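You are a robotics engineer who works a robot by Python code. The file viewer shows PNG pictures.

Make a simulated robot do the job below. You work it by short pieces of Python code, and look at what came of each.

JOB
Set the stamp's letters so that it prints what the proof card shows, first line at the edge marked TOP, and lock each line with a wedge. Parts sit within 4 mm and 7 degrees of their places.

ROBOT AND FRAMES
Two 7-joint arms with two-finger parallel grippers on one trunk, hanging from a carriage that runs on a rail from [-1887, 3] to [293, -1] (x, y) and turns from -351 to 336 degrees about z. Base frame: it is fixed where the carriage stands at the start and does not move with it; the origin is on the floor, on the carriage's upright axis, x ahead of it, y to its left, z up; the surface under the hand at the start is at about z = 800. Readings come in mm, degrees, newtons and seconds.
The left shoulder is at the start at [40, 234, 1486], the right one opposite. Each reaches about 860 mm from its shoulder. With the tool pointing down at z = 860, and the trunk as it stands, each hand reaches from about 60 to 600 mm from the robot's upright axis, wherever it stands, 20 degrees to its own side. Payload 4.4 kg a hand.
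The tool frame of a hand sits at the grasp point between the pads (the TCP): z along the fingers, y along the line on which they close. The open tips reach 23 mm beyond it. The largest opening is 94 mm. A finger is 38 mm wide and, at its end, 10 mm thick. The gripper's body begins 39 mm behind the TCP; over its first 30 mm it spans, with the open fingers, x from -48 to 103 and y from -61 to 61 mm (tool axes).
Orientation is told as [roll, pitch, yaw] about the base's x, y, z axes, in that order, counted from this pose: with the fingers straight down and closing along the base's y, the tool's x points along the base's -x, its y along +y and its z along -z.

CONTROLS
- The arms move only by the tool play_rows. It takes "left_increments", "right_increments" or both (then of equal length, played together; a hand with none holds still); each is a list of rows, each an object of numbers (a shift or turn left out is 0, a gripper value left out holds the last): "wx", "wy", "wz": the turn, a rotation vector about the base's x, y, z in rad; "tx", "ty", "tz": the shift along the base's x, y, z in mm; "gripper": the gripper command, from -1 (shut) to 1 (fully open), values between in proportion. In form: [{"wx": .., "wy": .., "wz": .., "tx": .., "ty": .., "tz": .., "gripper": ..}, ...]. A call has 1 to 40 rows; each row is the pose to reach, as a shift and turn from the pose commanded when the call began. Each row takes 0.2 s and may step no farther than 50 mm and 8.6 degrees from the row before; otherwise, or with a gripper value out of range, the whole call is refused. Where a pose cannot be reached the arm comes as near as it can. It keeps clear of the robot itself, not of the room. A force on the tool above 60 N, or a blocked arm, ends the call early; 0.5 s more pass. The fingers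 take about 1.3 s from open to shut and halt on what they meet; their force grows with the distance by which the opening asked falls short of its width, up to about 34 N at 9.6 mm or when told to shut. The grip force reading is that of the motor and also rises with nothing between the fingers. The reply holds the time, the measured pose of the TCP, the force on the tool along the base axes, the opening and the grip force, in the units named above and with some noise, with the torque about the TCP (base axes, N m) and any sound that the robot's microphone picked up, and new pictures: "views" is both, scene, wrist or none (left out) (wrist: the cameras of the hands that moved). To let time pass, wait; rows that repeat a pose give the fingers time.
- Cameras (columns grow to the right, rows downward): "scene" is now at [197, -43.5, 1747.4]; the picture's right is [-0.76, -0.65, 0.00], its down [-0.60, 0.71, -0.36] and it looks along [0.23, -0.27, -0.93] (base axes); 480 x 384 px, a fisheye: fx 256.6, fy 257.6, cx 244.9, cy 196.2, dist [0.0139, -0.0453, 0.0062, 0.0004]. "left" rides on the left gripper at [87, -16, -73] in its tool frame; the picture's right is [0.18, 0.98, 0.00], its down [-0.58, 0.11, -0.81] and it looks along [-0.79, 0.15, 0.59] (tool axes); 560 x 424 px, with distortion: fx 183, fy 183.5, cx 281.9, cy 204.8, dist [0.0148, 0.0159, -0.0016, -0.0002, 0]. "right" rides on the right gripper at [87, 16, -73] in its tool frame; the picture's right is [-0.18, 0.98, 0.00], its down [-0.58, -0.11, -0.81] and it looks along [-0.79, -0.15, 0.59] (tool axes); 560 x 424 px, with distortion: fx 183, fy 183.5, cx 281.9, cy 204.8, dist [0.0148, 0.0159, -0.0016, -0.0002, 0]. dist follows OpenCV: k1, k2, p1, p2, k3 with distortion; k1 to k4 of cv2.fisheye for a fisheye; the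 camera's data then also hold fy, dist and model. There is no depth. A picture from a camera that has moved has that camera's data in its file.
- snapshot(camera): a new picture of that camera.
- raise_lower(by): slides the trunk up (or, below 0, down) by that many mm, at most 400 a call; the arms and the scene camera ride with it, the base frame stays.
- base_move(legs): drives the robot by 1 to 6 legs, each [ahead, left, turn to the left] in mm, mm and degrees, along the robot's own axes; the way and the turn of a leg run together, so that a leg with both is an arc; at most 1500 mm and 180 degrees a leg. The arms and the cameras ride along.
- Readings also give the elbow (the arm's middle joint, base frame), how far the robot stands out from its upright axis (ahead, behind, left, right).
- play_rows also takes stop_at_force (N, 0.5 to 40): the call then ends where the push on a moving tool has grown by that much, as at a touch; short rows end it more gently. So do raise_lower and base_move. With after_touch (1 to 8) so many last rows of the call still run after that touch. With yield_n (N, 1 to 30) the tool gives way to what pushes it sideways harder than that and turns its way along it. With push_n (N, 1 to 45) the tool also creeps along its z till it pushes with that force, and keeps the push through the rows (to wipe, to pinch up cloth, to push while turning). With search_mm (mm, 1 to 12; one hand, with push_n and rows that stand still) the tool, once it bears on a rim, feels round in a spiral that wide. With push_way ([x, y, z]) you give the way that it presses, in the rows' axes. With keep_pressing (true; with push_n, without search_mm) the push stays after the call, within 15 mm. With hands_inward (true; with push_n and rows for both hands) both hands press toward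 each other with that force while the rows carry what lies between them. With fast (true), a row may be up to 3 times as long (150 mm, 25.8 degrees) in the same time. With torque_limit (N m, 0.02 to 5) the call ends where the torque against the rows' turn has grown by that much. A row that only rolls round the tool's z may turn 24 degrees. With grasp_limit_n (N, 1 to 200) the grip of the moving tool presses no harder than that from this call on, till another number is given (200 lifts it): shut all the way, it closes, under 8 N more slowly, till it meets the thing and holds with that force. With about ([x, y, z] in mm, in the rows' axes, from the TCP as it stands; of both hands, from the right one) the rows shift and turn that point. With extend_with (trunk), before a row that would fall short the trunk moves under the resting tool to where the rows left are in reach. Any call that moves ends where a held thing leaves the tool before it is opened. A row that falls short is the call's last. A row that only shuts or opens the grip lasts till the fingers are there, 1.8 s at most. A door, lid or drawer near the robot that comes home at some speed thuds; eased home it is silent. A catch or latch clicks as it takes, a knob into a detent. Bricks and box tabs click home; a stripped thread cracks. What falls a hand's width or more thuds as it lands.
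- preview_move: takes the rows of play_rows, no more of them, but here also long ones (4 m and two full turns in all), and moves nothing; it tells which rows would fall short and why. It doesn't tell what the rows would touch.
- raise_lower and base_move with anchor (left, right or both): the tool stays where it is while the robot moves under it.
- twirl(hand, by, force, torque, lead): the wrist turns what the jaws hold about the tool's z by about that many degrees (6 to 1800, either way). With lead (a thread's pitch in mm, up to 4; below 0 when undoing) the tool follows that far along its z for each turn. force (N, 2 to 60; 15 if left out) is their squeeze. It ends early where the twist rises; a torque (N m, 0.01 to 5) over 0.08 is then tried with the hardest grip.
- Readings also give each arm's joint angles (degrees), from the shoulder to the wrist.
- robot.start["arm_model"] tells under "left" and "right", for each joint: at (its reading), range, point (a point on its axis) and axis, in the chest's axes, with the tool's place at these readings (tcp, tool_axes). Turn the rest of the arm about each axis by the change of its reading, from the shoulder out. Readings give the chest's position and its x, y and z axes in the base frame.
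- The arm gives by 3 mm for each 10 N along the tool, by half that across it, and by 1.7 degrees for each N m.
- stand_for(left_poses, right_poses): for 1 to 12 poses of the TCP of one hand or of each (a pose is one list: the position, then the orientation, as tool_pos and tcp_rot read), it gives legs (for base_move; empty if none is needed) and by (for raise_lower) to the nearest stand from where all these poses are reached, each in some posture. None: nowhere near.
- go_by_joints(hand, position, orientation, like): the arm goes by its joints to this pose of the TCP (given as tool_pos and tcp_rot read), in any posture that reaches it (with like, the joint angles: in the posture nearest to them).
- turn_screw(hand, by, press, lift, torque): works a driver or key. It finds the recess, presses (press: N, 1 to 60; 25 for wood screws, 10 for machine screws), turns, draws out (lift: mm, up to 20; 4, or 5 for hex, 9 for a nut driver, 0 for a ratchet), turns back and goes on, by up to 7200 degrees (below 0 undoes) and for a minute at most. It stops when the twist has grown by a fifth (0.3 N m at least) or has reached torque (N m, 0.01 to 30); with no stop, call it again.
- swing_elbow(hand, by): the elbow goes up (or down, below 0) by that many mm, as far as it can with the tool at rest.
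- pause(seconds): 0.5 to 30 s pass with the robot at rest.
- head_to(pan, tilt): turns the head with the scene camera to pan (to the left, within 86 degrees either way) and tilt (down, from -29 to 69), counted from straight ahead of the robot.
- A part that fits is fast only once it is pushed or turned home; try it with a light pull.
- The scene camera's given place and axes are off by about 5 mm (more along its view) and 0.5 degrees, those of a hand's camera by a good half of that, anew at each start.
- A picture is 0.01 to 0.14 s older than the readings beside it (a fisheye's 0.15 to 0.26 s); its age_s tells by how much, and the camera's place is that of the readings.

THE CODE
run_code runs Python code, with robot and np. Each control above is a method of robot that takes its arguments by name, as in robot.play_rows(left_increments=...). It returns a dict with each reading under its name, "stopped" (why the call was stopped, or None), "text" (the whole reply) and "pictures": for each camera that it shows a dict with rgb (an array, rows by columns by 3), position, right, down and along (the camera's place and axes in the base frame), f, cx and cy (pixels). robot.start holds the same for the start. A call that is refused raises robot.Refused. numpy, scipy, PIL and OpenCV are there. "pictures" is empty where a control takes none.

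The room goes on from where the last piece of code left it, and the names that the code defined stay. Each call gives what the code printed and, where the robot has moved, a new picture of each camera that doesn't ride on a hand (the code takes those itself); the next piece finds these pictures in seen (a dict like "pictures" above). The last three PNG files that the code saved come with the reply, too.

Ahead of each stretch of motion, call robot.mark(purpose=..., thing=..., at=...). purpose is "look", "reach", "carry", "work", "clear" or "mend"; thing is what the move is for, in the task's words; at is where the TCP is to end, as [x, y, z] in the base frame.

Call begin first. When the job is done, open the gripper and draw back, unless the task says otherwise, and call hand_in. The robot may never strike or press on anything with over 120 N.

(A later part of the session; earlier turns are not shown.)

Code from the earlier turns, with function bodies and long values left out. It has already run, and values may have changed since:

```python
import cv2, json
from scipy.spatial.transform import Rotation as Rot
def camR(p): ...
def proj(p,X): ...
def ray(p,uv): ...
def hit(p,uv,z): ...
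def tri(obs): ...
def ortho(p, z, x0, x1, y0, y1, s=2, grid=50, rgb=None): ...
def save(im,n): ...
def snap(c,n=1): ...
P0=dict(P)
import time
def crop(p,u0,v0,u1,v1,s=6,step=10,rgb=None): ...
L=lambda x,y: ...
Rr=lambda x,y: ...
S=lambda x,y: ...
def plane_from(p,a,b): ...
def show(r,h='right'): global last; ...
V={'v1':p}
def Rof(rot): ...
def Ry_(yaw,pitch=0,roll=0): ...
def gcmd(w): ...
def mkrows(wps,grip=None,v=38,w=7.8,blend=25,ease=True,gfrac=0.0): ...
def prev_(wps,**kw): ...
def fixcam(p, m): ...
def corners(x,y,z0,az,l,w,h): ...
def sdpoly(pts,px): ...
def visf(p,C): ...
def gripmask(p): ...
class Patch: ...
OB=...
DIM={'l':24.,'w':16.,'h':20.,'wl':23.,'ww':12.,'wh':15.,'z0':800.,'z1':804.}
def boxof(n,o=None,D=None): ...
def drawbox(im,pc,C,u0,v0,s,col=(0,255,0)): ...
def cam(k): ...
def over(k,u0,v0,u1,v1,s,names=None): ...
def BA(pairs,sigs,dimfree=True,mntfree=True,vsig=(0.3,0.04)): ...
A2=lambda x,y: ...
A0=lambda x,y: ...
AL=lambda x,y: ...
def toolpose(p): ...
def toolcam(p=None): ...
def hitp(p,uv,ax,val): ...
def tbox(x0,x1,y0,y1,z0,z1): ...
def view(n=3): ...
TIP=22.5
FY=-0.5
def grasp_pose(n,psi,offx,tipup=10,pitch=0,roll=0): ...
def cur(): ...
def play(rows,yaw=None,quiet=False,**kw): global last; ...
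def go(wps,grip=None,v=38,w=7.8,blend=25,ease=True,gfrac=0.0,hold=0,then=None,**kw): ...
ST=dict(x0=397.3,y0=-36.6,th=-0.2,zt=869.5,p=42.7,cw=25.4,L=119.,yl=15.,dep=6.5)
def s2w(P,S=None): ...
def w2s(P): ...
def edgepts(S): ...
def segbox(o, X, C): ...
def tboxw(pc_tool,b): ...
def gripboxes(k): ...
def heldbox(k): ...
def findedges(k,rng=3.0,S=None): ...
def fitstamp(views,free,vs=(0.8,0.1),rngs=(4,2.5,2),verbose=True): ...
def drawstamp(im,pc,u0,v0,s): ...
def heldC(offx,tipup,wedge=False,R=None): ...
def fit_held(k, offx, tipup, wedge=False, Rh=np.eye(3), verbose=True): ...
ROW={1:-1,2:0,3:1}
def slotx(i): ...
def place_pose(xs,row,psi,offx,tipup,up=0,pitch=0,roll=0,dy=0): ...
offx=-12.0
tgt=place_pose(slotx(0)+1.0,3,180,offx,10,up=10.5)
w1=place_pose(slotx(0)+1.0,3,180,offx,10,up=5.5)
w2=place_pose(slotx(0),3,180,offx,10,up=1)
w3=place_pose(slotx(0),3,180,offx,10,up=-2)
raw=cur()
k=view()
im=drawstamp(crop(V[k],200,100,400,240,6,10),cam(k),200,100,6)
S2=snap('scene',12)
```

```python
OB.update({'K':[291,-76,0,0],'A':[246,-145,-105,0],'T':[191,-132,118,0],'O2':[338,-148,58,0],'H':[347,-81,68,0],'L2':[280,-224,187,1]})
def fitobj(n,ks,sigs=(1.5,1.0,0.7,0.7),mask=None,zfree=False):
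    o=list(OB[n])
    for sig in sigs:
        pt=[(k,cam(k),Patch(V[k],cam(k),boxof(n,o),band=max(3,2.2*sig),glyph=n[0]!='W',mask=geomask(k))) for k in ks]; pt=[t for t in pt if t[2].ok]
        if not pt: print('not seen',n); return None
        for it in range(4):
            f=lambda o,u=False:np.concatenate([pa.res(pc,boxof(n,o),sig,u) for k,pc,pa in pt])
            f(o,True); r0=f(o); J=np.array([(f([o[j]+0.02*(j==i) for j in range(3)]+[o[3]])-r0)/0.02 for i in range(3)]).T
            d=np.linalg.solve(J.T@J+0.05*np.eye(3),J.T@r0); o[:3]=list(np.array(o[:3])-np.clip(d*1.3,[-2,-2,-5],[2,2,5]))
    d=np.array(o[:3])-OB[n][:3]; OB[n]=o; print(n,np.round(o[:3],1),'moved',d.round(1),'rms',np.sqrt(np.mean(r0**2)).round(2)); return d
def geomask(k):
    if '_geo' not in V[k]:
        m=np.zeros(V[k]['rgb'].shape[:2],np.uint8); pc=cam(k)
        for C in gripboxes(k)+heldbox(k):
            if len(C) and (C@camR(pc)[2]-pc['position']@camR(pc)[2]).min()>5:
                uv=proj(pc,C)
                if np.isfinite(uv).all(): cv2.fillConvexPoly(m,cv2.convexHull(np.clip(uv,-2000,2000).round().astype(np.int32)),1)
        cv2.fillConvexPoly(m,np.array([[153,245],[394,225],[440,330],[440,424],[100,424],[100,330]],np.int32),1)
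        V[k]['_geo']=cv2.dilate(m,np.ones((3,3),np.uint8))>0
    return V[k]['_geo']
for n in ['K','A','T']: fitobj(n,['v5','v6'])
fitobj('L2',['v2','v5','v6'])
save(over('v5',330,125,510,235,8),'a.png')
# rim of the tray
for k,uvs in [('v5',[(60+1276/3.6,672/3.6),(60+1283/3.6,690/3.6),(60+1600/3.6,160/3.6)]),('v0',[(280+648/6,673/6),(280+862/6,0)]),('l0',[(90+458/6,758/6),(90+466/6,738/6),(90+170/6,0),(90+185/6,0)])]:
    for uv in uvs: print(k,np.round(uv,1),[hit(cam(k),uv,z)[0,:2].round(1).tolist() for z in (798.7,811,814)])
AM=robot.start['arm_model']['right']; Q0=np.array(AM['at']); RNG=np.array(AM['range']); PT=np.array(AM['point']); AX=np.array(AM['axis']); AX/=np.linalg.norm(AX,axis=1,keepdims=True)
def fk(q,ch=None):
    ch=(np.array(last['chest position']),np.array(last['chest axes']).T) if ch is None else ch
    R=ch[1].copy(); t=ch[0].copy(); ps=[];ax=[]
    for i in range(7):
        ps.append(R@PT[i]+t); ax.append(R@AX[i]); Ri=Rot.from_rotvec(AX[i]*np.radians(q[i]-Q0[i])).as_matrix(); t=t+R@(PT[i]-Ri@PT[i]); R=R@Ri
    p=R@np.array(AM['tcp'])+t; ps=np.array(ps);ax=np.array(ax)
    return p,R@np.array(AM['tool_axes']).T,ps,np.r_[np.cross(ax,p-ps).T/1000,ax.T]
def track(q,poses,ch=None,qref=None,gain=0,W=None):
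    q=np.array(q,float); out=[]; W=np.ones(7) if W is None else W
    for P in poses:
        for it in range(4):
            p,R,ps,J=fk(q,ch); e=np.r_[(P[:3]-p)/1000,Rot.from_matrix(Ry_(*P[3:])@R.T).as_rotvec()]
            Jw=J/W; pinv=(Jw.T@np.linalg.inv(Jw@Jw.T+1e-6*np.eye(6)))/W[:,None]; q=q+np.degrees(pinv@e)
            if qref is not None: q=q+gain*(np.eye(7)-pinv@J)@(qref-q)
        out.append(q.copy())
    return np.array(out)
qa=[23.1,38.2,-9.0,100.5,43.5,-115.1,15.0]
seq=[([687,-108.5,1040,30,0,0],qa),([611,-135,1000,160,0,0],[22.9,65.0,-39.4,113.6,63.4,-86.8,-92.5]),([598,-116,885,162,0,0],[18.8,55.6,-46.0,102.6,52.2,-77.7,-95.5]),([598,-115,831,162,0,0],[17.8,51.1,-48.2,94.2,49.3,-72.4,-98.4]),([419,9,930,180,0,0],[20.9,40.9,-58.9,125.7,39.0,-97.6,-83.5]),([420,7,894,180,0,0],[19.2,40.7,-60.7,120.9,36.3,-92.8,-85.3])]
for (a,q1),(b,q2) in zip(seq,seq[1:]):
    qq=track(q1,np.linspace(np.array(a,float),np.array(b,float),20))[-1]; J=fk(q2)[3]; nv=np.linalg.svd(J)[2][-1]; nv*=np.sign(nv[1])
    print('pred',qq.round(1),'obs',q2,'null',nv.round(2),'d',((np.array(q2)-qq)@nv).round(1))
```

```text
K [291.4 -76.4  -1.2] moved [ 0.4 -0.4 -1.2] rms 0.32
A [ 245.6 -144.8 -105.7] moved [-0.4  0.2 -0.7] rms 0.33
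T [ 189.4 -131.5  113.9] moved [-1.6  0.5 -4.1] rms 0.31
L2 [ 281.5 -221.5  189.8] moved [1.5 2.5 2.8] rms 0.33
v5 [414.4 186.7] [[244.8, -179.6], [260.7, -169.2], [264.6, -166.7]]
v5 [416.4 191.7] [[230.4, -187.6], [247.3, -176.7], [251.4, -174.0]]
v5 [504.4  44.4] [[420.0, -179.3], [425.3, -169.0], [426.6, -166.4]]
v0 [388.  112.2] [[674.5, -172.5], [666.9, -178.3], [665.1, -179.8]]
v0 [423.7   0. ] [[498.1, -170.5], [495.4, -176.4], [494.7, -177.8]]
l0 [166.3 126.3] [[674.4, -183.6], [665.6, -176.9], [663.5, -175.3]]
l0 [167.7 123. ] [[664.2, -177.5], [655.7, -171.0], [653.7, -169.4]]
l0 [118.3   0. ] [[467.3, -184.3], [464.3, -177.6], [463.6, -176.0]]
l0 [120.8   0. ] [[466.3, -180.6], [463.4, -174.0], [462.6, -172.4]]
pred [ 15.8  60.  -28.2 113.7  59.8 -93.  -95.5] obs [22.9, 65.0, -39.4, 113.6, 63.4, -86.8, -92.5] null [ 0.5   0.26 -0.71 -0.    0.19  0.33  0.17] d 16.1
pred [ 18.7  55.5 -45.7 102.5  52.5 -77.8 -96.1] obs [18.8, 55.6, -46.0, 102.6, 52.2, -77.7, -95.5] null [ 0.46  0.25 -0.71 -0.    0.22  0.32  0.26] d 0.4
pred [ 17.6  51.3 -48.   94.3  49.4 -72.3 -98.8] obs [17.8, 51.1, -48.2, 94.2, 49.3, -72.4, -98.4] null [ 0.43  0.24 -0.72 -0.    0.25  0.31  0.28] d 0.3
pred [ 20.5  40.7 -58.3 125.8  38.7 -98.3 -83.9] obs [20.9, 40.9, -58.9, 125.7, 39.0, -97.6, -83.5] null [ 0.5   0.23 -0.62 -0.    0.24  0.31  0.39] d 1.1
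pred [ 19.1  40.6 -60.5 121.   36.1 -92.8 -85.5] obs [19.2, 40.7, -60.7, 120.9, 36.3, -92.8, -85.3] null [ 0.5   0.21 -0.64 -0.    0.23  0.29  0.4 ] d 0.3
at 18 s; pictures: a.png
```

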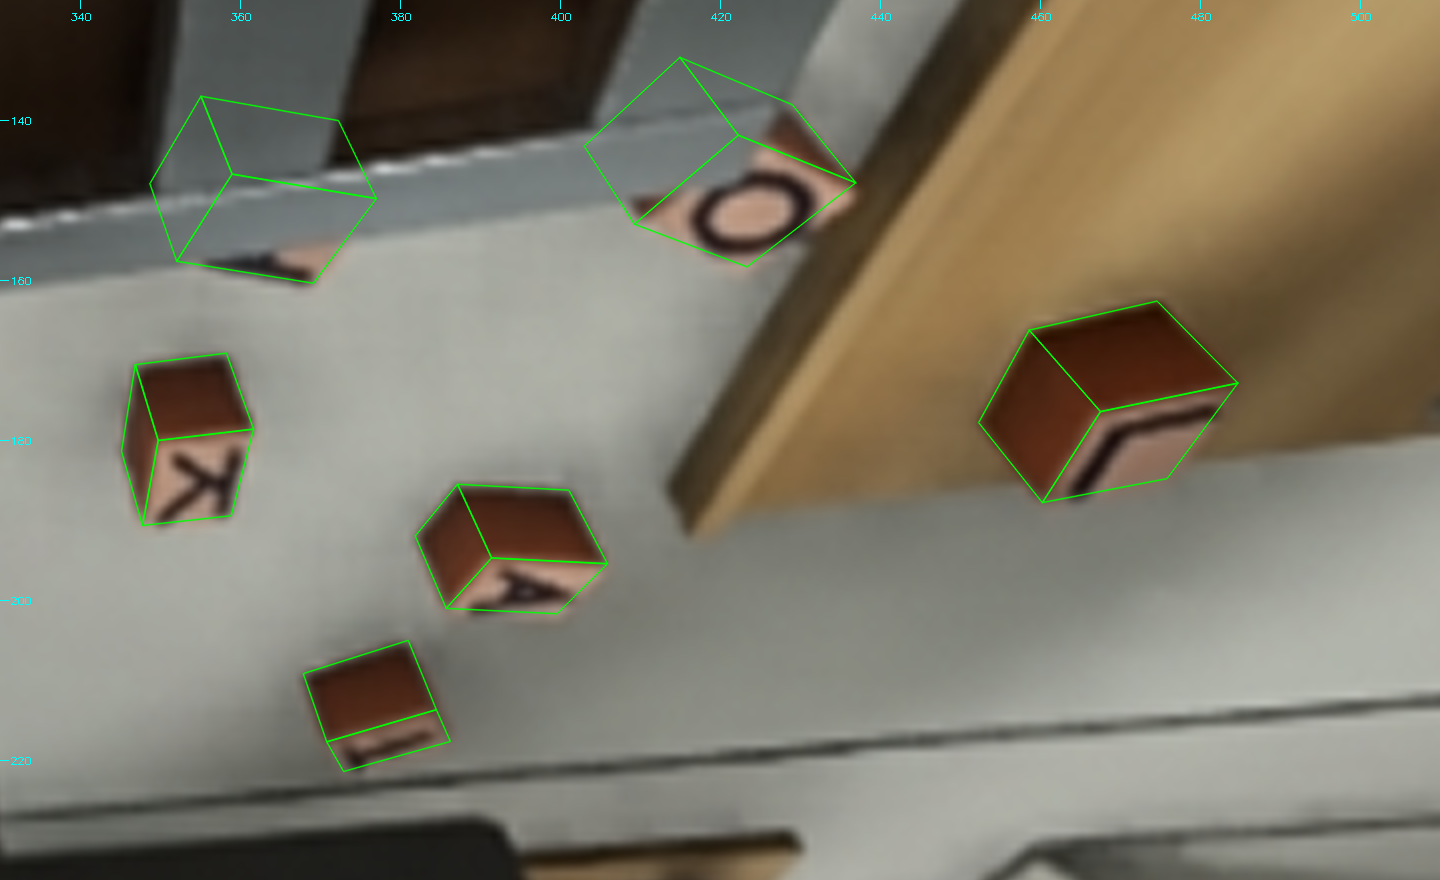

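```python
save(crop(S2,315,110,400,235,9,10),'a.png')
save(crop(P0['scene'],220,120,305,230,9,10),'b.png')
B2=lambda x,y:(cam('v2'),np.array([300+x/6,10+y/6]))
for nm,(k,uv) in {'far rim outer v2':('v2',(300+935/6,10+1070/6)),'far rim outer v2 b':('v2',(300+1277/6,10)),'far rim inner v2':('v2',(300+1228/6,10)),'far rim v0':('v0',(280+197/6,0)),'far rim v0 b':('v0',(280+215/6,750/6)),'card foot v2':('v2',(300+1135/6,10+832/6)),'card foot v2 b':('v2',(300+1520/6,10)),'card foot v0':('v0',(150+738/5,470/5))}.items():
    print(nm,[hit(cam(k),uv,z)[0,:2].round(1).tolist() for z in (798.7,809,811,814)])
```

```text
far rim outer v2 [[217.3, -357.0], [235.1, -350.4], [238.5, -349.1], [243.7, -347.2]]
far rim outer v2 b [[527.1, -357.0], [533.1, -350.4], [534.3, -349.1], [536.1, -347.2]]
far rim inner v2 [[531.6, -350.7], [537.5, -344.3], [538.7, -343.1], [540.4, -341.3]]
far rim v0 [[458.8, -345.0], [457.5, -346.0], [457.2, -346.2], [456.8, -346.5]]
far rim v0 b [[672.2, -347.0], [665.9, -347.9], [664.7, -348.1], [662.9, -348.3]]
card foot v2 [[319.4, -388.2], [333.3, -380.4], [336.0, -378.9], [340.0, -376.6]]
card foot v2 b [[504.5, -387.1], [511.4, -379.4], [512.7, -377.9], [514.7, -375.6]]
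card foot v0 [[589.7, -384.9], [585.3, -385.0], [584.5, -385.0], [583.2, -385.0]]
at 18 s; pictures: a.png, b.png
```

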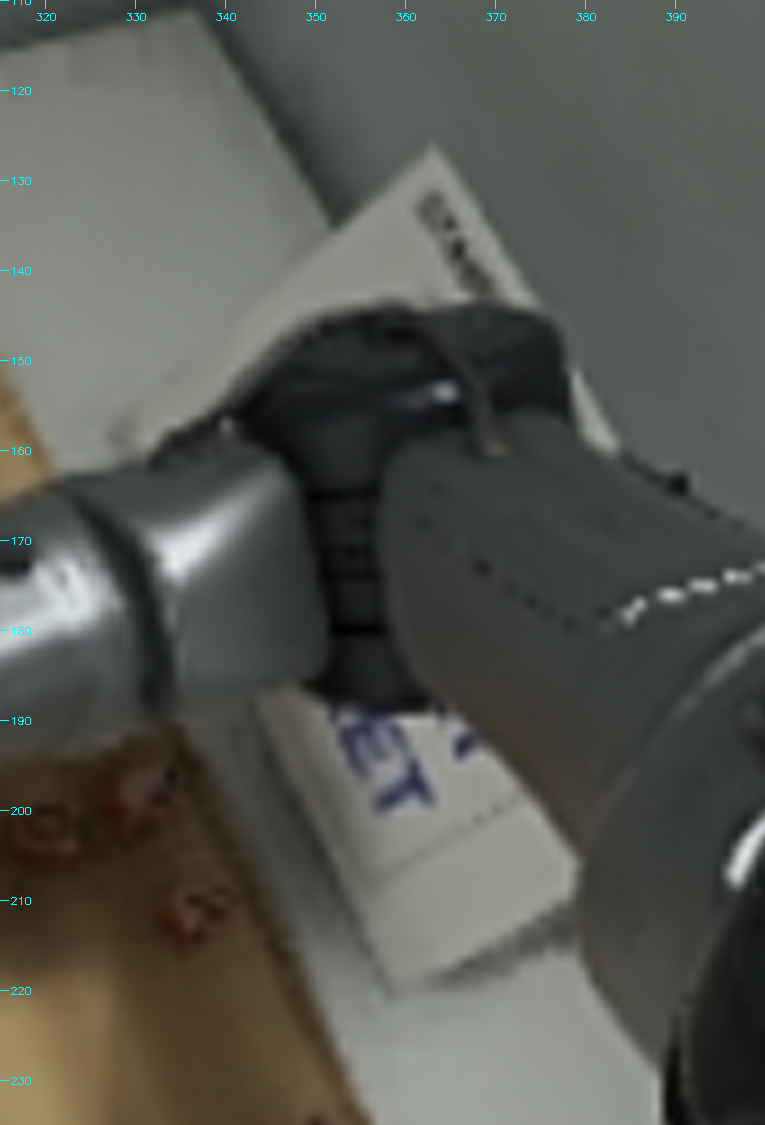

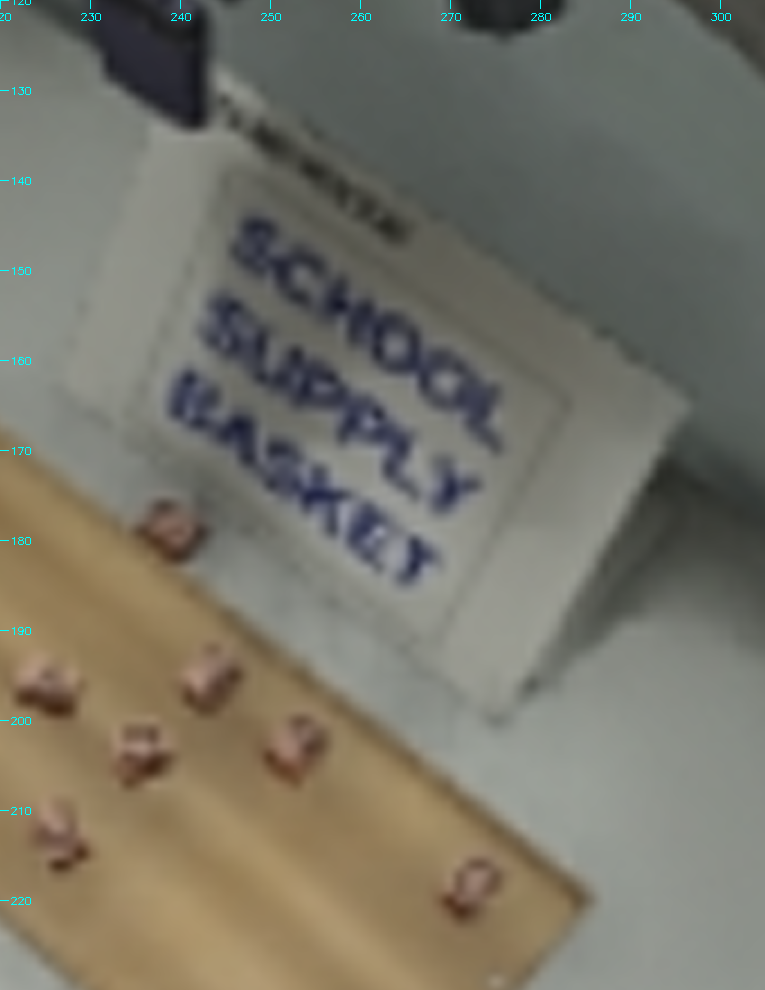

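```python
Xc,e=tri([(S2,np.array([315+434/9,110+145/9])),(cam('v0'),np.array([251,145.5]))]); print('card top corner',Xc.round(1),e)
def abox(x0,x1,y0,y1,z0,z1,az=0): return corners((x0+x1)/2,(y0+y1)/2,z0,az,x1-x0,y1-y0,z1-z0)
cy,cz=Xc[1],Xc[2]
CARD=np.array([[322,-384,798.7],[590,-384,798.7],[590,-394,793],[322,-394,793]],float); CARD=CARD[[3,2,1,0]]
dv=np.array([0,cy+384+2,cz-798.7]); nv=np.cross([1,0,0],dv); nv/=np.linalg.norm(nv)
CARD=np.array([[322,-384,798.7]+10*nv,[590,-384,798.7]+10*nv,[590,-384,798.7],[322,-384,798.7]]); CARD=np.r_[CARD,CARD+dv]
FIX={'table':abox(-300,782,-545,75,760,798.7),'tray':abox(248,667,-347.3,-176.5,798,809.2,-0.5),'rimN':abox(248,667,-182.5,-176.5,798,813,-0.5),'rimF':abox(248,667,-347,-341,798,813,-0.5),
'holder':abox(380,535.5,-117.5,46,798,857.5),'frame':abox(389,526.6,-107.8,37.5,798,869.2),'card':CARD,'wallx':abox(798,900,-700,700,0,2500),'wally':abox(-500,900,-700,-551,0,2500),'pens':abox(-60,95,-275,-115,798,960)}
def sdf(C,X):
    e=np.array([C[1]-C[0],C[3]-C[0],C[4]-C[0]]); Lb=np.linalg.norm(e,axis=1); e=e/Lb[:,None]
    q=np.abs((X-C.mean(0))@e.T)-Lb/2; return np.linalg.norm(np.maximum(q,0),axis=1)+np.minimum(q.max(1),0)
def edgesamp(C,st=2.5):
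    E=[(0,1),(1,2),(2,3),(3,0),(4,5),(5,6),(6,7),(7,4),(0,4),(1,5),(2,6),(3,7)]
    return np.concatenate([np.linspace(C[a],C[b],int(min(np.linalg.norm(C[a]-C[b])/st,120))+2) for a,b in E])
def gmodel(w):
    h=w/2; I=(np.zeros(3),np.eye(3)); d={}
    for nm,sg in (('f+',1),('f-',-1)):
        for j,(th,z0,z1) in enumerate(((10,2,TIP+0.3),(13.5,-26,2),(16,-39,-25))):
            a,b=sorted((FY+sg*h,FY+sg*(h+th))); d[nm+str(j)]=tboxw(I,(-18.2,19.8,a,b,z0,z1))
    d['body']=tboxw(I,(-27,27,-49,48,-110,-38.5)); d['nose']=tboxw(I,(-48,-25,-18,18,-75,-38.5)); d['cam']=tboxw(I,(68,108,-4,38,-95,-53)); d['wrist']=tboxw(I,(-50,50,-50,50,-205,-110))
    return d
_GM={}
def clear(P,w,obs,held=None):
    if w not in _GM: _GM[w]={n:(C,edgesamp(C)) for n,C in gmodel(w).items()}
    G=dict(_GM[w]); R=Ry_(*P[3:]); out=[]
    if held is not None: G['held']=(held,edgesamp(held))
    for gn,(C,Sp) in G.items():
        Cw=C@R.T+P[:3]; Sw=Sp@R.T+P[:3]; rad=np.linalg.norm(C[0]-C[6])/2
        for on,O in obs.items():
            if sdf(O,Cw.mean(0)[None])[0]>rad+15: continue
            out.append((round(min(sdf(O,Sw).min(),sdf(Cw,edgesamp(O) if np.linalg.norm(O[0]-O[6])<300 else O).min()),1),gn,on))
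    return sorted(out)
def dims(n): return (DIM['wl'],DIM['ww'],DIM['wh']) if n[0]=='W' else (DIM['l'],DIM['w'],DIM['h'])
def nearest(a,ref,per=360): return a+per*round((ref-a)/per)
# name: row, slot, approx grasp yaw, place yaw, offx, tipup, pitch, roll
PLAN={'A':(3,1,164,180,-13.0,11,12,0),'O2':(1,3,148,180,12.5,10.5,0,0),'H':(1,2,158,180,12.5,10,0,0),'O1':(1,4,154,180,-11.3,10,0,0),'L2':(1,5,100,180,-11.3,10,0,0),
'Y':(2,5,90,180,-2,11.5,0,0),'L1':(2,4,81,180,12.5,10,0,0),'P1':(2,3,107,180,12.5,10,0,0),'P2':(2,2,-9,180,12.5,10,0,0),'U':(2,1,70,0,-11.3,10,0,0),'S2':(2,0,-20,0,-11.3,10,0,0),
'C':(1,1,71,0,-11.3,10,0,0),'S1':(1,0,-3,0,-11.3,10,0,0),'S3':(3,2,-88,0,14.2,11,-12,0),'K':(3,3,89,0,12.5,10,0,0),'E':(3,4,62,0,13.5,10.5,-6,0),'T':(3,5,24,180,-11.3,10,0,0),
'W2':(1,6,106,180,-12.5,9.3,0,0),'W3':(3,6,74,180,-12.5,9.3,0,0),'W1':(2,6,71,0,13.8,9.3,0,5)}
def slotx(i): return 8.7+16.85*i if i<6 else 109.2
def gpose(n):
    row,sl,psi,py,offx,tu,pit,rol=PLAN[n]; return grasp_pose(n,nearest(OB[n][2]+90,psi,180),offx,tu,pit,rol)
def ppose(n,up=0,dx=0,offx=None,dy=0):
    row,sl,psi,py,ox,tu,pit,rol=PLAN[n]; return place_pose(slotx(sl)+dx,row,py,ox if offx is None else offx,tu,up,pit,0,dy)
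def heldof(n,offx=None):
    row,sl,psi,py,ox,tu,pit,rol=PLAN[n]; l,w,h=dims(n); Rh=Ry_(0,pit,0).T@Ry_(0,0,0)
    C=tboxw((np.zeros(3),np.eye(3)),(-w/2,w/2,-l/2,l/2,tu-h,tu)); return C@Rh.T+[ox if offx is None else offx,FY,TIP]
def setbox(n,row,xs,dy=0,az=0):
    l,w,h=dims(n); p=s2w([xs,ROW[row]*ST['p']+dy,-ST['dep']]); return corners(p[0],p[1],p[2],-90+ST['th']+az,l,w,h)
SET={'B':setbox('B',3,8.8)}; LOOSE=[n for n in OB if n!='B']
UP=lambda P,d:P+[0,0,d,0,0,0]
def simall(order,q,c,st,loose,ch=None,verbose=True):
    st=dict(st); loose=list(loose)
    for n in order:
        g=gpose(n); p=ppose(n); loose.remove(n); obs={**FIX,**st,**{m:boxof(m) for m in loose}}
        cg=clear(g,30,obs)[:2]; cp=[t for t in clear(p,30,obs) if t[2]!='frame'][:1]
        hi=lambda P:np.r_[P[:2],925,P[3:]]
        way=[c,hi(c),hi(g),g,hi(g),hi(p),p]; path=np.concatenate([np.linspace(a,b,12)[1:] for a,b in zip(way,way[1:])])
        qq=track(q,path,ch); el=np.array([fk(x,ch)[2][3] for x in qq]); mg=np.minimum(qq-RNG[:,0],RNG[:,1]-qq).min(0); j=el[:,1].argmin()
        print(n.ljust(3),'g',cg,'p',cp,'| elbow',el[j].round(0),'zmin',el[:,2].min().round(0),'lim j%d %.0f'%(mg.argmin()+1,mg.min()))
        q=qq[-1]; c=p; st[n]=setbox(n,PLAN[n][0],slotx(PLAN[n][1]))
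simall(list(PLAN),last['right_joint angles'],cur(),SET,LOOSE)
```

```text
card top corner [ 593.  -481.   963.9] [array([0. , 1.1]), array([-0. ,  2.1])]
A   g [(np.float64(0.8), 'f+0', 'rimN'), (np.float64(3.7), 'f+0', 'tray')] p [(np.float64(3.7), 'f+0', 'B')] | elbow [ 334. -445. 1102.] zmin 1064.0 lim j4 -2
O2  g [(np.float64(2.3), 'f+0', 'rimN'), (np.float64(2.3), 'f+0', 'tray')] p [(np.float64(14.3), 'f+0', 'holder')] | elbow [ 367. -462. 1142.] zmin 1064.0 lim j4 1
H   g [(np.float64(8.8), 'f+0', 'K'), (np.float64(9.7), 'f+0', 'table')] p [(np.float64(3.6), 'f+0', 'O2')] | elbow [ 410. -403. 1109.] zmin 1067.0 lim j4 4
O1  g [(np.float64(-0.6), 'f-0', 'P1'), (np.float64(2.1), 'f+0', 'F')] p [(np.float64(3.8), 'f+0', 'O2')] | elbow [ 416. -500. 1307.] zmin 1115.0 lim j4 11
L2  g [(np.float64(9.7), 'f+0', 'tray'), (np.float64(9.7), 'f-0', 'tray')] p [(np.float64(3.8), 'f+0', 'O1')] | elbow [ 348. -518. 1233.] zmin 1121.0 lim j4 -2
Y   g [(np.float64(2.0), 'nose', 'frame'), (np.float64(4.6), 'f+0', 'rimN')] p [(np.float64(5.7), 'f+0', 'L2')] | elbow [ 394. -447. 1144.] zmin 1101.0 lim j4 23
L1  g [(np.float64(9.7), 'f+0', 'table'), (np.float64(9.7), 'f-0', 'table')] p [(np.float64(3.6), 'f+0', 'Y')] | elbow [ 446. -362. 1106.] zmin 1025.0 lim j6 12
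P1  g [(np.float64(9.7), 'f+0', 'tray'), (np.float64(9.7), 'f-0', 'tray')] p [(np.float64(3.6), 'f+0', 'L1')] | elbow [ 415. -499. 1293.] zmin 1090.0 lim j4 15
P2  g [(np.float64(9.2), 'f-0', 'S2'), (np.float64(9.7), 'f+0', 'table')] p [(np.float64(3.6), 'f+0', 'P1')] | elbow [ 412. -387. 1097.] zmin 1043.0 lim j6 16
U   g [(np.float64(9.7), 'f+0', 'tray'), (np.float64(9.7), 'f-0', 'tray')] p [(np.float64(3.8), 'f+0', 'P2')] | elbow [ 376. -509. 1245.] zmin 1006.0 lim j6 6
S2  g [(np.float64(3.8), 'wrist', 'wallx'), (np.float64(9.7), 'f+0', 'table')] p [(np.float64(3.8), 'f+0', 'U')] | elbow [ 344. -350. 1033.] zmin 1005.0 lim j6 5
C   g [(np.float64(9.7), 'f+0', 'table'), (np.float64(9.7), 'f-0', 'table')] p [(np.float64(3.8), 'f+0', 'H')] | elbow [ 399. -435. 1133.] zmin 1005.0 lim j6 5
S1  g [(np.float64(9.7), 'f+0', 'table'), (np.float64(9.7), 'f-0', 'table')] p [(np.float64(3.8), 'f+0', 'C')] | elbow [ 280. -381. 1032.] zmin 1026.0 lim j6 10
S3  g [(np.float64(1.8), 'f-0', 'card'), (np.float64(2.9), 'f+0', 'card')] p [(np.float64(3.5), 'f+0', 'A')] | elbow [ 198. -456. 1088.] zmin 1011.0 lim j4 9
K   g [(np.float64(9.7), 'f+0', 'table'), (np.float64(9.7), 'f-0', 'table')] p [(np.float64(3.6), 'f+0', 'S3')] | elbow [ 373. -380. 1066.] zmin 1011.0 lim j4 3
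E   g [(np.float64(3.6), 'wrist', 'wallx'), (np.float64(9.5), 'f+0', 'table')] p [(np.float64(3.6), 'f+0', 'K')] | elbow [ 451. -343. 1097.] zmin 1017.0 lim j6 8
T   g [(np.float64(-29.6), 'cam', 'pens'), (np.float64(9.7), 'f+0', 'table')] p [(np.float64(3.8), 'f+0', 'E')] | elbow [ 240. -457. 1088.] zmin 1021.0 lim j4 -3
W2  g [(np.float64(9.0), 'f+0', 'table'), (np.float64(9.0), 'f-0', 'table')] p [(np.float64(4.1), 'f+0', 'L2')] | elbow [ 490. -388. 1188.] zmin 1117.0 lim j4 25
W3  g [(np.float64(9.0), 'f+0', 'table'), (np.float64(9.0), 'f-0', 'table')] p [(np.float64(4.1), 'f+0', 'T')] | elbow [ 490. -388. 1188.] zmin 1091.0 lim j4 25
W1  g [(np.float64(4.2), 'body', 'frame'), (np.float64(6.8), 'f-0', 'table')] p [(np.float64(4.0), 'f+0', 'Y')] | elbow [ 465. -358. 1123.] zmin 1086.0 lim j6 22
at 18 s; pictures: none, as the robot has not moved
```

```python
KX=[np.array([[0,-a[2],a[1]],[a[2],0,-a[0]],[-a[1],a[0],0]]) for a in AX]; KX2=[k@k for k in KX]; TA=np.array(AM['tool_axes']).T; TC=np.array(AM['tcp']); I3=np.eye(3)
def fk(q,ch=None):
    ch=(np.array(last['chest position']),np.array(last['chest axes']).T) if ch is None else ch
    R=ch[1]; t=ch[0]; ps=np.empty((7,3)); ax=np.empty((7,3)); a=np.radians(np.asarray(q)-Q0); s=np.sin(a); c=1-np.cos(a)
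    for i in range(7):
        p=R@PT[i]+t; ps[i]=p; ax[i]=R@AX[i]; R=R@(I3+s[i]*KX[i]+c[i]*KX2[i]); t=p-R@PT[i]
    p=R@TC+t; d=(p-ps)/1000; J=np.empty((6,7)); J[3:]=ax.T
    J[0]=ax[:,1]*d[:,2]-ax[:,2]*d[:,1]; J[1]=ax[:,2]*d[:,0]-ax[:,0]*d[:,2]; J[2]=ax[:,0]*d[:,1]-ax[:,1]*d[:,0]
    return p,R@TA,ps,J
def ikstep(q,pos,Rd,ch,n=2):
    for it in range(n):
        p,R,ps,J=fk(q,ch); E=Rd@R.T; e=np.r_[(pos-p)/1000,(E[2,1]-E[1,2])/2,(E[0,2]-E[2,0])/2,(E[1,0]-E[0,1])/2]
        q=q+np.degrees(J.T@np.linalg.solve(J@J.T+1e-5*np.eye(6),e))
    return q,ps,np.linalg.norm(e[:3])*1000
def chest(bx,hd,z): return np.array([bx,0,z],float),Rot.from_euler('z',hd,degrees=True).as_matrix()
PLAN['O1']=(1,4,154,180,0,10,0,0)
ORDER=['A','O1','O2','H','L2','Y','L1','P1','P2','U','S2','C','S1','S3','K','E','T','W2','W3','W1']
def fullpath(order,c):
    out=[]
    for n in order:
        g=gpose(n); p=ppose(n); hi=lambda P:np.r_[P[:2],922,P[3:]]; mid=lambda P:np.r_[P[:2],P[2]+50,P[3:]]
        gh=hi(g) if np.hypot(g[0]-460,g[1]+35)<190 else mid(g)
        way=[c,hi(c),gh,g,gh,hi(p),p]
        for a,b in zip(way,way[1:]):
            m=int(max(np.linalg.norm((b-a)[:3])/45,abs(b[3]-a[3])/15))+1
            out+=[(n,P[:3],Ry_(*P[3:])) for P in np.linspace(a,b,m+1)[1:]]
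        c=p
    return out
c0=cur(); FP=fullpath(ORDER,c0); q0=np.array(last['right_joint angles']); print(len(FP))
def evalstance(bx,hd,z,sw,detail=False):
    q=q0.copy(); Rd=Ry_(*c0[3:])
    for f in np.linspace(0,1,10)[1:]:
        ch=chest(65.7+f*(bx-65.7),30+f*(hd-30),1345+f*(z-1345)); q=ikstep(q,c0[:3]+[0,0,30],Rd,ch,3)[0]
    for i in range(abs(sw)//5):
        nv=np.linalg.svd(fk(q,ch)[3])[2][-1]; nv*=np.sign(nv[1]); q=ikstep(q+5*np.sign(sw)*nv,c0[:3]+[0,0,30],Rd,ch,2)[0]
    E=[];Qs=[];er=[]
    for n,p,R in FP:
        q,ps,e=ikstep(q,p,R,ch); E.append(ps[3]);Qs.append(q);er.append(e)
    E=np.array(E);Qs=np.array(Qs); mg=np.minimum(Qs-RNG[:,0],RNG[:,1]-Qs)
    if detail:
        nm=np.array([f[0] for f in FP])
        for n in dict.fromkeys(nm): i=nm==n; print(n,E[i][E[i][:,1].argmin()].round(0),E[i][:,2].min().round(0),mg[i].min(0).round(0))
    return E[:,1].min().round(0),E[:,2].min().round(0),mg.min(0).round(0),round(max(er),1)
t0=time.time()
for bx,hd,z in [(66,30,1345),(66,45,1345),(66,60,1345),(66,45,1420),(66,60,1420),(30,60,1400),(120,45,1440),(120,60,1450),(120,75,1450),(160,45,1480),(160,60,1480),(200,45,1520),(200,60,1520),(66,75,1420),(0,75,1380),(0,45,1330),(250,30,1540),(250,45,1550)]:
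    for sw in (0,-20): print(bx,hd,z,sw,*evalstance(bx,hd,z,sw))
print(time.time()-t0)
```

```text
408
66 30 1345 0 -515.0 1001.0 [ 30.  44.  69.   1. 105.   5.  63.] 4.2
66 30 1345 -20 -525.0 984.0 [ 11.  39.  79.   1. 110.   2.  69.] 5.2
66 45 1345 0 -484.0 1027.0 [-4. 44. 78. -2. 95. 10. 60.] 11.1
66 45 1345 -20 -463.0 1057.0 [-84. -23.  71.  -2.  65.  17. -27.] 166.9
66 60 1345 0 -448.0 1081.0 [-35.  45.  77.  -3.  64.  24.  21.] 18.4
66 60 1345 -20 -377.0 1035.0 [-97. -19.  86.  -3.  32.  18. -66.] 21.4
66 45 1420 0 -468.0 1111.0 [ 9. 57. 63. 12. 91. 26. 44.] 4.9
66 45 1420 -20 -480.0 1092.0 [ 5. 44. 75. 12. 98. 22. 62.] 6.1
66 60 1420 0 -406.0 1151.0 [-16.  59.  55.  10.  56.  34.  -7.] 8.7
66 60 1420 -20 -437.0 1139.0 [-12.  58.  62.  10.  62.  34.  22.] 26.2
30 60 1400 0 -440.0 1138.0 [-13.  53.  74.   7.  66.  33.  36.] 79.0
30 60 1400 -20 -436.0 1142.0 [-164.   10.    7.  -12. -321.   36. -253.] 540.9
120 45 1440 0 -461.0 1117.0 [ 7. 51. 60. 14. 95. 27. 45.] 4.6
120 45 1440 -20 -475.0 1099.0 [  5.  36.  74.  14. 101.  23.  64.] 4.6
120 60 1450 0 -424.0 1155.0 [-9. 53. 46. 16. 67. 33. -5.] 10.8
120 60 1450 -20 -435.0 1151.0 [-6. 48. 62. 16. 76. 33. 32.] 10.4
120 75 1450 0 -345.0 1121.0 [ -4.  52.  -7.  16. -74.  35.  -7.] 22.0
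120 75 1450 -20 -384.0 1174.0 [-13.  34.  78.  16.  81.  37.  31.] 25.5
160 45 1480 0 -451.0 1143.0 [ 10.  43.  59.  22. 100.  31.  50.] 4.9
160 45 1480 -20 -460.0 1126.0 [  7.  28.  75.  22. 107.  28.  70.] 5.0
160 60 1480 0 -431.0 1165.0 [-4. 42. 56. 22. 80. 33. 24.] 25.0
160 60 1480 -20 -419.0 1159.0 [ 0. 33. 72. 22. 87. 34. 51.] 13.7
200 45 1520 0 -437.0 1168.0 [ 12.  34.  62.  30. 104.  35.  56.] 5.5
200 45 1520 -20 -445.0 1154.0 [  9.  19.  78.  30. 111.  34.  76.] 5.5
200 60 1520 0 -391.0 1191.0 [ 3. 26. 68. 30. 96. 36. 47.] 24.0
200 60 1520 -20 -402.0 1173.0 [ 4. 17. 80. 30. 95. 37. 63.] 16.4
66 75 1420 0 -327.0 1151.0 [-13.  55.  49.  11. -93.  36. -40.] 43.5
66 75 1420 -20 -386.0 1170.0 [-23.  45.  61.  11.  72.  39.  19.] 37.1
0 75 1380 0 -258.0 1083.0 [ -96.  -10.  -21.    4. -101.   28. -190.] 76.8
0 75 1380 -20 -275.0 1161.0 [-159.   13.  -21.    4.    5.   40. -132.] 120.3
0 45 1330 0 -479.0 1036.0 [-2. 47. 85. -1. 93. 12. 55.] 230.1
0 45 1330 -20 -480.0 1032.0 [-62.   9.  87.  -1.  77.  12.  56.] 42.7
250 30 1540 0 -467.0 1168.0 [ 17.  25.  62.  35. 119.  35.  71.] 4.2
250 30 1540 -20 -477.0 1164.0 [  8.  11.  77.  35. 126.  34.  84.] 4.6
250 45 1550 0 -427.0 1185.0 [ 12.  23.  67.  37. 111.  37.  61.] 6.5
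250 45 1550 -20 -436.0 1177.0 [  8.  11.  79.  37. 116.  38.  79.] 6.4
6.642523527145386
at 18 s; pictures: none, as the robot has not moved
```

```python
print(evalstance(210,44,1525,0,True))
c=cur()
robot.mark(purpose='clear',thing='letter B',at=list(c[:3]+[0,0,32]))
rows,Q=mkrows([UP(c,32)],v=20)
rows=[dict(gripper=gcmd(30))]+[dict(r_,gripper=gcmd(30)) for r_ in rows]
r=play(rows,Q[-1][3])
k=view(); V[k]['set']=dict(SET); fitstamp([k],[],vs=(1.2,0.1))
im=drawstamp(crop(V[k],200,100,400,240,7,10),cam(k),200,100,7); drawbox(im,cam(k),SET['B'],200,100,7); save(im,'a.png')
```

```text
A [ 401. -352. 1214.] 1190.0 [ 39.  47.  74.  36. 136.  35. 105.]
O1 [ 536. -428. 1323.] 1194.0 [ 35.  56.  78.  33. 150.  35. 105.]
O2 [ 465. -389. 1250.] 1217.0 [ 39.  56.  77.  31. 150.  49. 105.]
H [ 473. -343. 1217.] 1193.0 [ 48.  52.  76.  32. 154.  43. 108.]
L2 [ 380. -436. 1294.] 1243.0 [ 19.  54.  76.  32. 143.  49. 104.]
Y [ 534. -405. 1293.] 1237.0 [ 40.  65.  75.  34. 145.  50. 104.]
L1 [ 596. -301. 1246.] 1170.0 [ 65.  44.  73.  35. 141.  38. 105.]
P1 [ 538. -429. 1326.] 1223.0 [ 34.  64.  71.  34. 149.  46. 108.]
P2 [ 527. -369. 1254.] 1207.0 [ 46.  55.  70.  34. 128.  45. 110.]
U [ 469. -438. 1305.] 1202.0 [ 25.  34.  70.  34. 153.  42. 103.]
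S2 [ 402. -345. 1209.] 1195.0 [ 29.  33. 124.  34. 130.  42. 101.]
C [ 525. -406. 1289.] 1211.0 [ 27.  34. 109.  32. 106.  42. 100.]
S1 [ 316. -358. 1231.] 1169.0 [ 26.  39. 123.  32. 142.  41.  98.]
S3 [ 261. -393. 1285.] 1183.0 [ 12.  33. 120.  32. 147.  42.  58.]
K [ 400. -348. 1211.] 1177.0 [ 36.  34.  84.  34. 148.  37.  95.]
E [ 541. -333. 1234.] 1178.0 [ 41.  37. 111.  37. 119.  37.  99.]
T [ 289. -369. 1249.] 1181.0 [ 17.  32.  63.  36. 132.  39.  89.]
W2 [ 635. -312. 1286.] 1230.0 [ 75.  64.  63.  35. 127.  50. 110.]
W3 [ 635. -311. 1284.] 1197.0 [ 73.  53.  63.  35. 132.  51. 108.]
W1 [ 517. -338. 1227.] 1200.0 [ 45.  52.  64.  37. 130.  42.  92.]
(np.float64(-438.0), np.float64(1169.0), array([ 12.,  32.,  63.,  31., 106.,  35.,  58.]), np.float64(5.4))
t 19.5 stop None | pos [419.9, 7.8, 927.9] rot [0.2, -0.2, 179.9] F [-0.4, -0.7, -0.2] w 30.1 g 0.1
   q [21.1, 41.3, -59.4, 125.4, 39.1, -97.2, -83.5] elbow [437.9, -317.7, 1074.4] out [495.0, 94.0, 406.0, 540.0] []
v8 n [129  17   0   0] mad 0.31 DV [ 0.13 -1.12 -0.58 -0.02  0.09 -0.07]
at 19 s; pictures: scene, a.png
```

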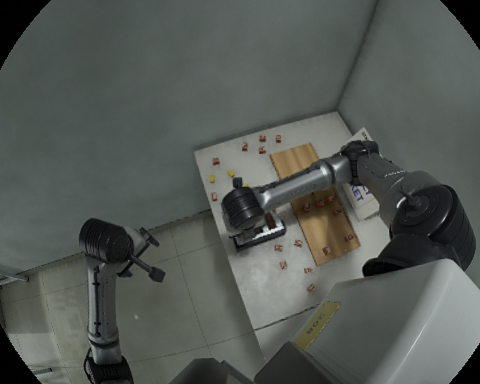

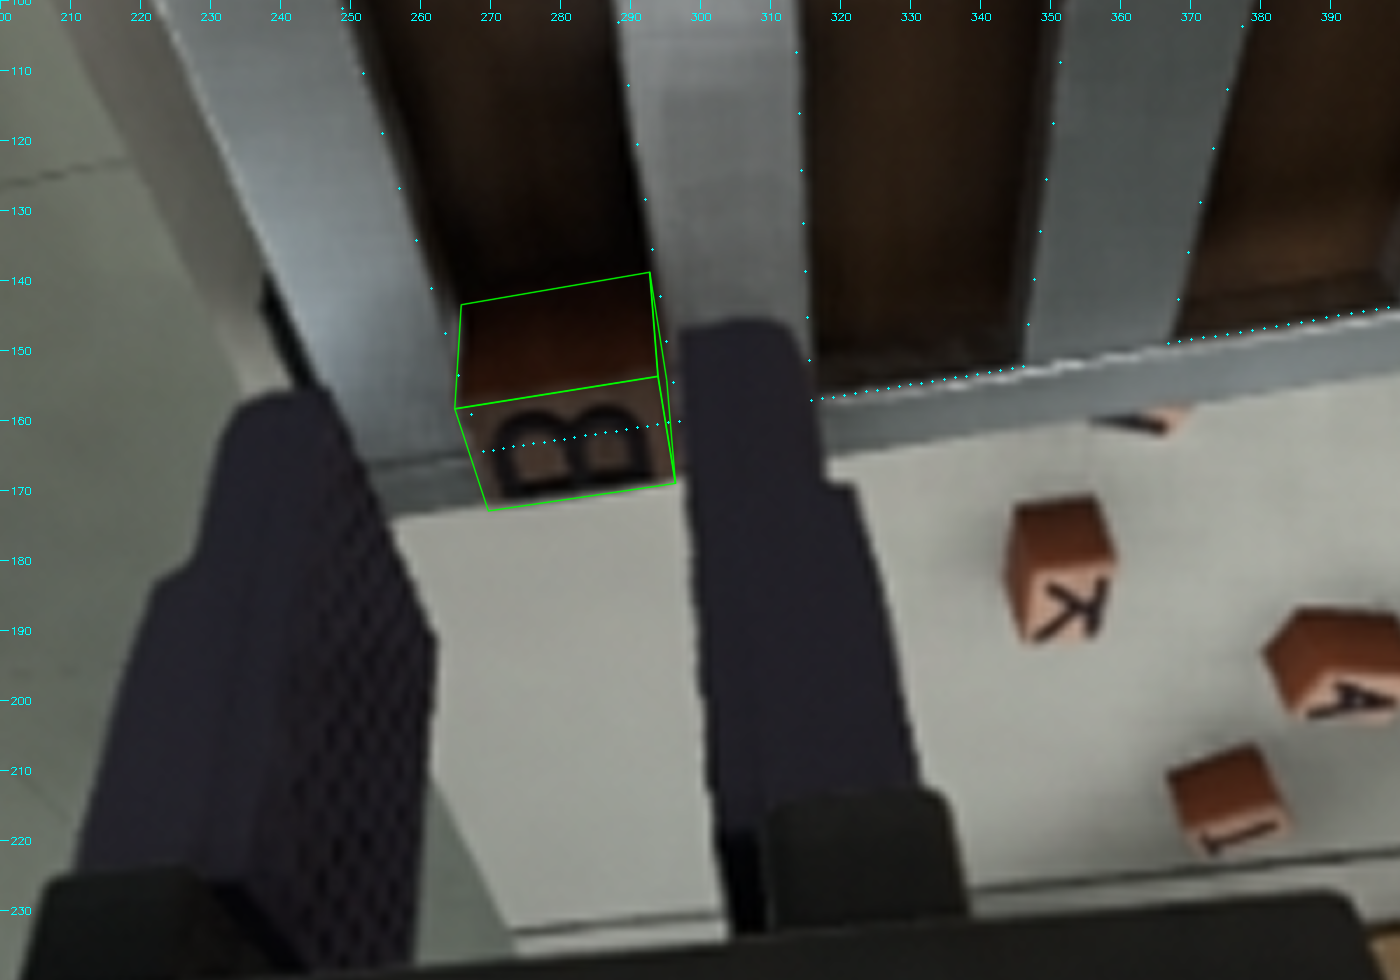

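```python
g=gpose('A')
robot.mark(purpose='reach',thing='letter A',at=list(g[:3]))
r=robot.raise_lower(by=180,anchor='right'); show(r)
hd=r['robot x, y, heading'][2]; d=213-r['robot x, y, heading'][0]
if r['stopped'] is None:
    r=robot.base_move(legs=[[d*np.cos(np.radians(hd)),-d*np.sin(np.radians(hd)),0],[0,0,44-hd]],anchor='right'); show(r); print(r['text'])
k=view(); V[k]['set']=dict(SET); print(cur().round(2)); fitstamp([k],[],vs=(3,0.3),rngs=(6,4,2.5,2)); print(cur().round(2))
im=drawstamp(crop(V[k],170,0,480,240,4,20),cam(k),170,0,4); drawbox(im,cam(k),SET['B'],170,0,4); save(im,'a.png')
```

```text
t 22.8 stop None | pos [418.4, 7.6, 925.6] rot [0.2, -0.3, 179.9] F [0.0, 0.2, -1.1] w 30.1 g 0.1
   q [14.8, 33.5, -65.2, 95.3, 28.8, -72.6, -92.4] elbow [391.7, -291.8, 1209.4] out [495.0, 94.0, 406.0, 498.0] []
t 28.3 stop None | pos [418.5, 7.7, 926.1] rot [0.0, -0.2, -179.7] F [0.2, 0.8, 0.3] w 30.1 g 0.2
   q [-2.2, 34.9, -67.5, 108.4, 11.1, -74.9, -67.5] elbow [534.0, -278.0, 1202.7] out [495.0, 94.0, 406.0, 501.0] []
time_s: 28.3
left_tool_pos: [475.3, 359.9, 1206.9]
left_tcp_rot: [0.0, 0.0, 44.2]
left_contact_force: [0.3, -0.3, 0.6]
left_ft_torque: [0.03, -0.01, -0.02]
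left_grip_width: 94.0
left_grasp_force: 0.0
left_joint angles: [38.7, 18.7, -51.7, 108.3, 45.2, -114.4, 62.4]
left_elbow: [175.6, 430.5, 1255.0]
right_tool_pos: [418.5, 7.7, 926.1]
right_tcp_rot: [0.0, -0.2, -179.7]
right_contact_force: [0.2, 0.8, 0.3]
right_ft_torque: [0.03, -0.04, -0.02]
right_grip_width: 30.1
right_grasp_force: 0.2
right_joint angles: [-2.2, 34.9, -67.5, 108.4, 11.1, -74.9, -67.5]
right_elbow: [534.0, -278.0, 1202.7]
trunk travel left (down, up): [-663.0, 107.0]
robot x, y, heading: [210.0, 0.0, 44.4]
stands out: [495.0, 94.0, 406.0, 501.0]
chest position: [207.1, -0.4, 1525.6]
chest axes: [[0.716, 0.6981, 0.0], [-0.6981, 0.716, 0.0001], [0.0001, -0.0001, 1.0]]
head pan, tilt: [-49.6, 68.8]
[417.92   7.36 927.42 180.26  -0.24  -0.2 ]
v9 n [130  17   0   0] mad 0.37 DV [-0.97 -1.46 -1.8  -0.16  0.16 -0.13]
[420.11   7.63 927.55 180.47  -0.39  -0.24]
at 28 s; pictures: scene, a.png
```

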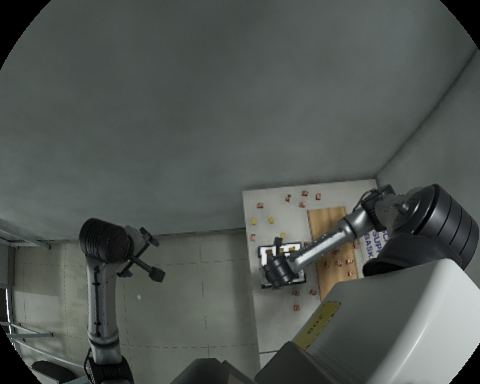

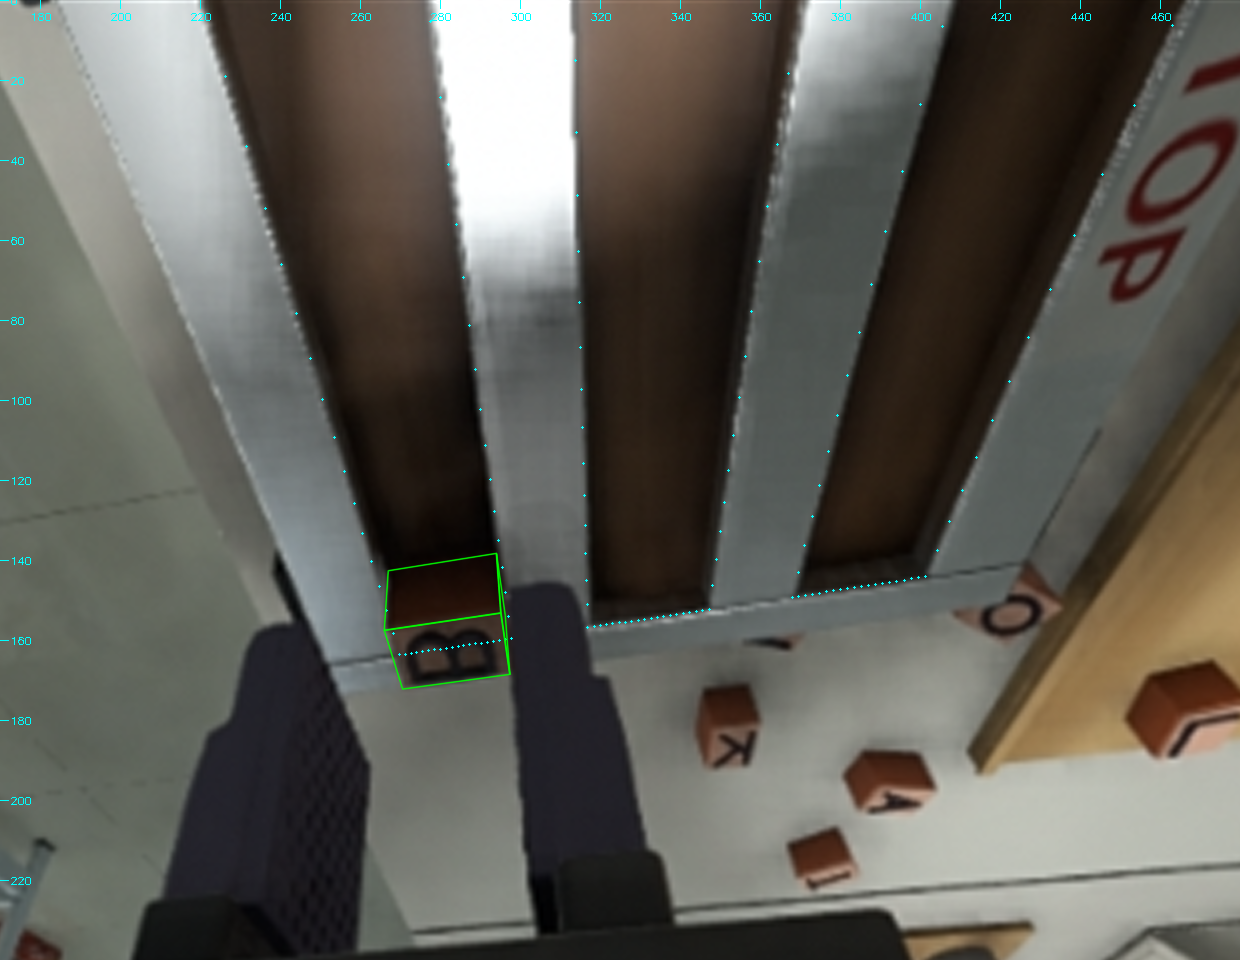

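```python
def obstacles(n=None): return {**FIX,**SET,**{m:boxof(m) for m in LOOSE if m!=n}}
def pathcheck(Q,w,obs,held=None,lim=4,skip=()):
    c=cur(); worst=(99,)
    for a,b in zip(np.r_[[c],Q[:-1]],Q):
        for P in np.linspace(a,b,4)[1:]:
            t=[x for x in clear(P,w,obs,held) if (x[1],x[2]) not in skip]
            if t and t[0][0]<worst[0]: worst=t[0]+(P.round(0).tolist(),)
    qq=track(last['right_joint angles'],Q); el=np.array([fk(x)[2][3] for x in qq]); mg=np.minimum(qq-RNG[:,0],RNG[:,1]-qq).min(0)
    print('   path: rows',len(Q),'clear',worst,'elbow ymin %.0f xmax %.0f'%(el[:,1].min(),el[:,0].max()),'j%d margin %.0f'%(mg.argmin()+1,mg.min()))
    assert worst[0]>=lim and el[:,1].min()>-460 and el[:,0].max()<705 and mg.min()>2
def look_part(n,k):
    fitobj(n,[k],sigs=(2.0,1.4,1.0,0.8,0.8))
    uv=proj(cam(k),boxof(n).mean(0)); u0,v0=int(uv[0]-70),int(max(uv[1]-70,0))
    im=crop(V[k],u0,v0,u0+140,v0+120,6,20); 
    for m in LOOSE: drawbox(im,cam(k),boxof(m),u0,v0,6)
    return im
g=gpose('A'); c=cur(); pre=UP(g,35)
wps=[np.r_[(c[:2]*0.45+g[:2]*0.55),925,(c[3:]+g[3:])/2],pre]
rows,Q=mkrows(wps,blend=80); pathcheck(Q,30,obstacles())
r=play(rows,Q[-1][3]); k=view(); print(cur().round(2),pre.round(2))
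save(look_part('A',k),'a.png')
im=crop(V[k],150,0,480,240,4.5,20)
for nm in ['rimN','tray']:
    for a in (proj(cam(k),edgesamp(FIX[nm],2))-[150,0])*4.5:
        if np.isfinite(a).all() and np.abs(a).max()<1e4: cv2.circle(im,(int(a[0]),int(a[1])),1,(0,255,255),-1)
save(im,'b.png')
```

```text
path: rows 8 clear (np.float64(23.2), 'f-0', 'B', [390.0, -20.0, 927.0, 178.0, 2.0, -0.0]) elbow ymin -345 xmax 526 j4 margin 33
t 30.4 stop None | pos [251.7, -146.7, 869.6] rot [-0.1, 12.0, 164.2] F [0.5, -0.6, -0.5] w 30.1 g 0.0
   q [-26.2, 27.1, -72.8, 92.8, -27.7, -71.1, -32.9] elbow [396.8, -344.3, 1213.0] out [495.0, 172.0, 406.0, 455.0] []
[ 252.49 -148.17  871.92  164.12   11.99   -0.14] [ 253.23 -147.43  869.37  164.29   12.      0.  ]
A [ 245.1 -144.8 -105.9] moved [-0.6  0.  -0.2] rms 0.26
at 30 s; pictures: scene, a.png, b.png
```

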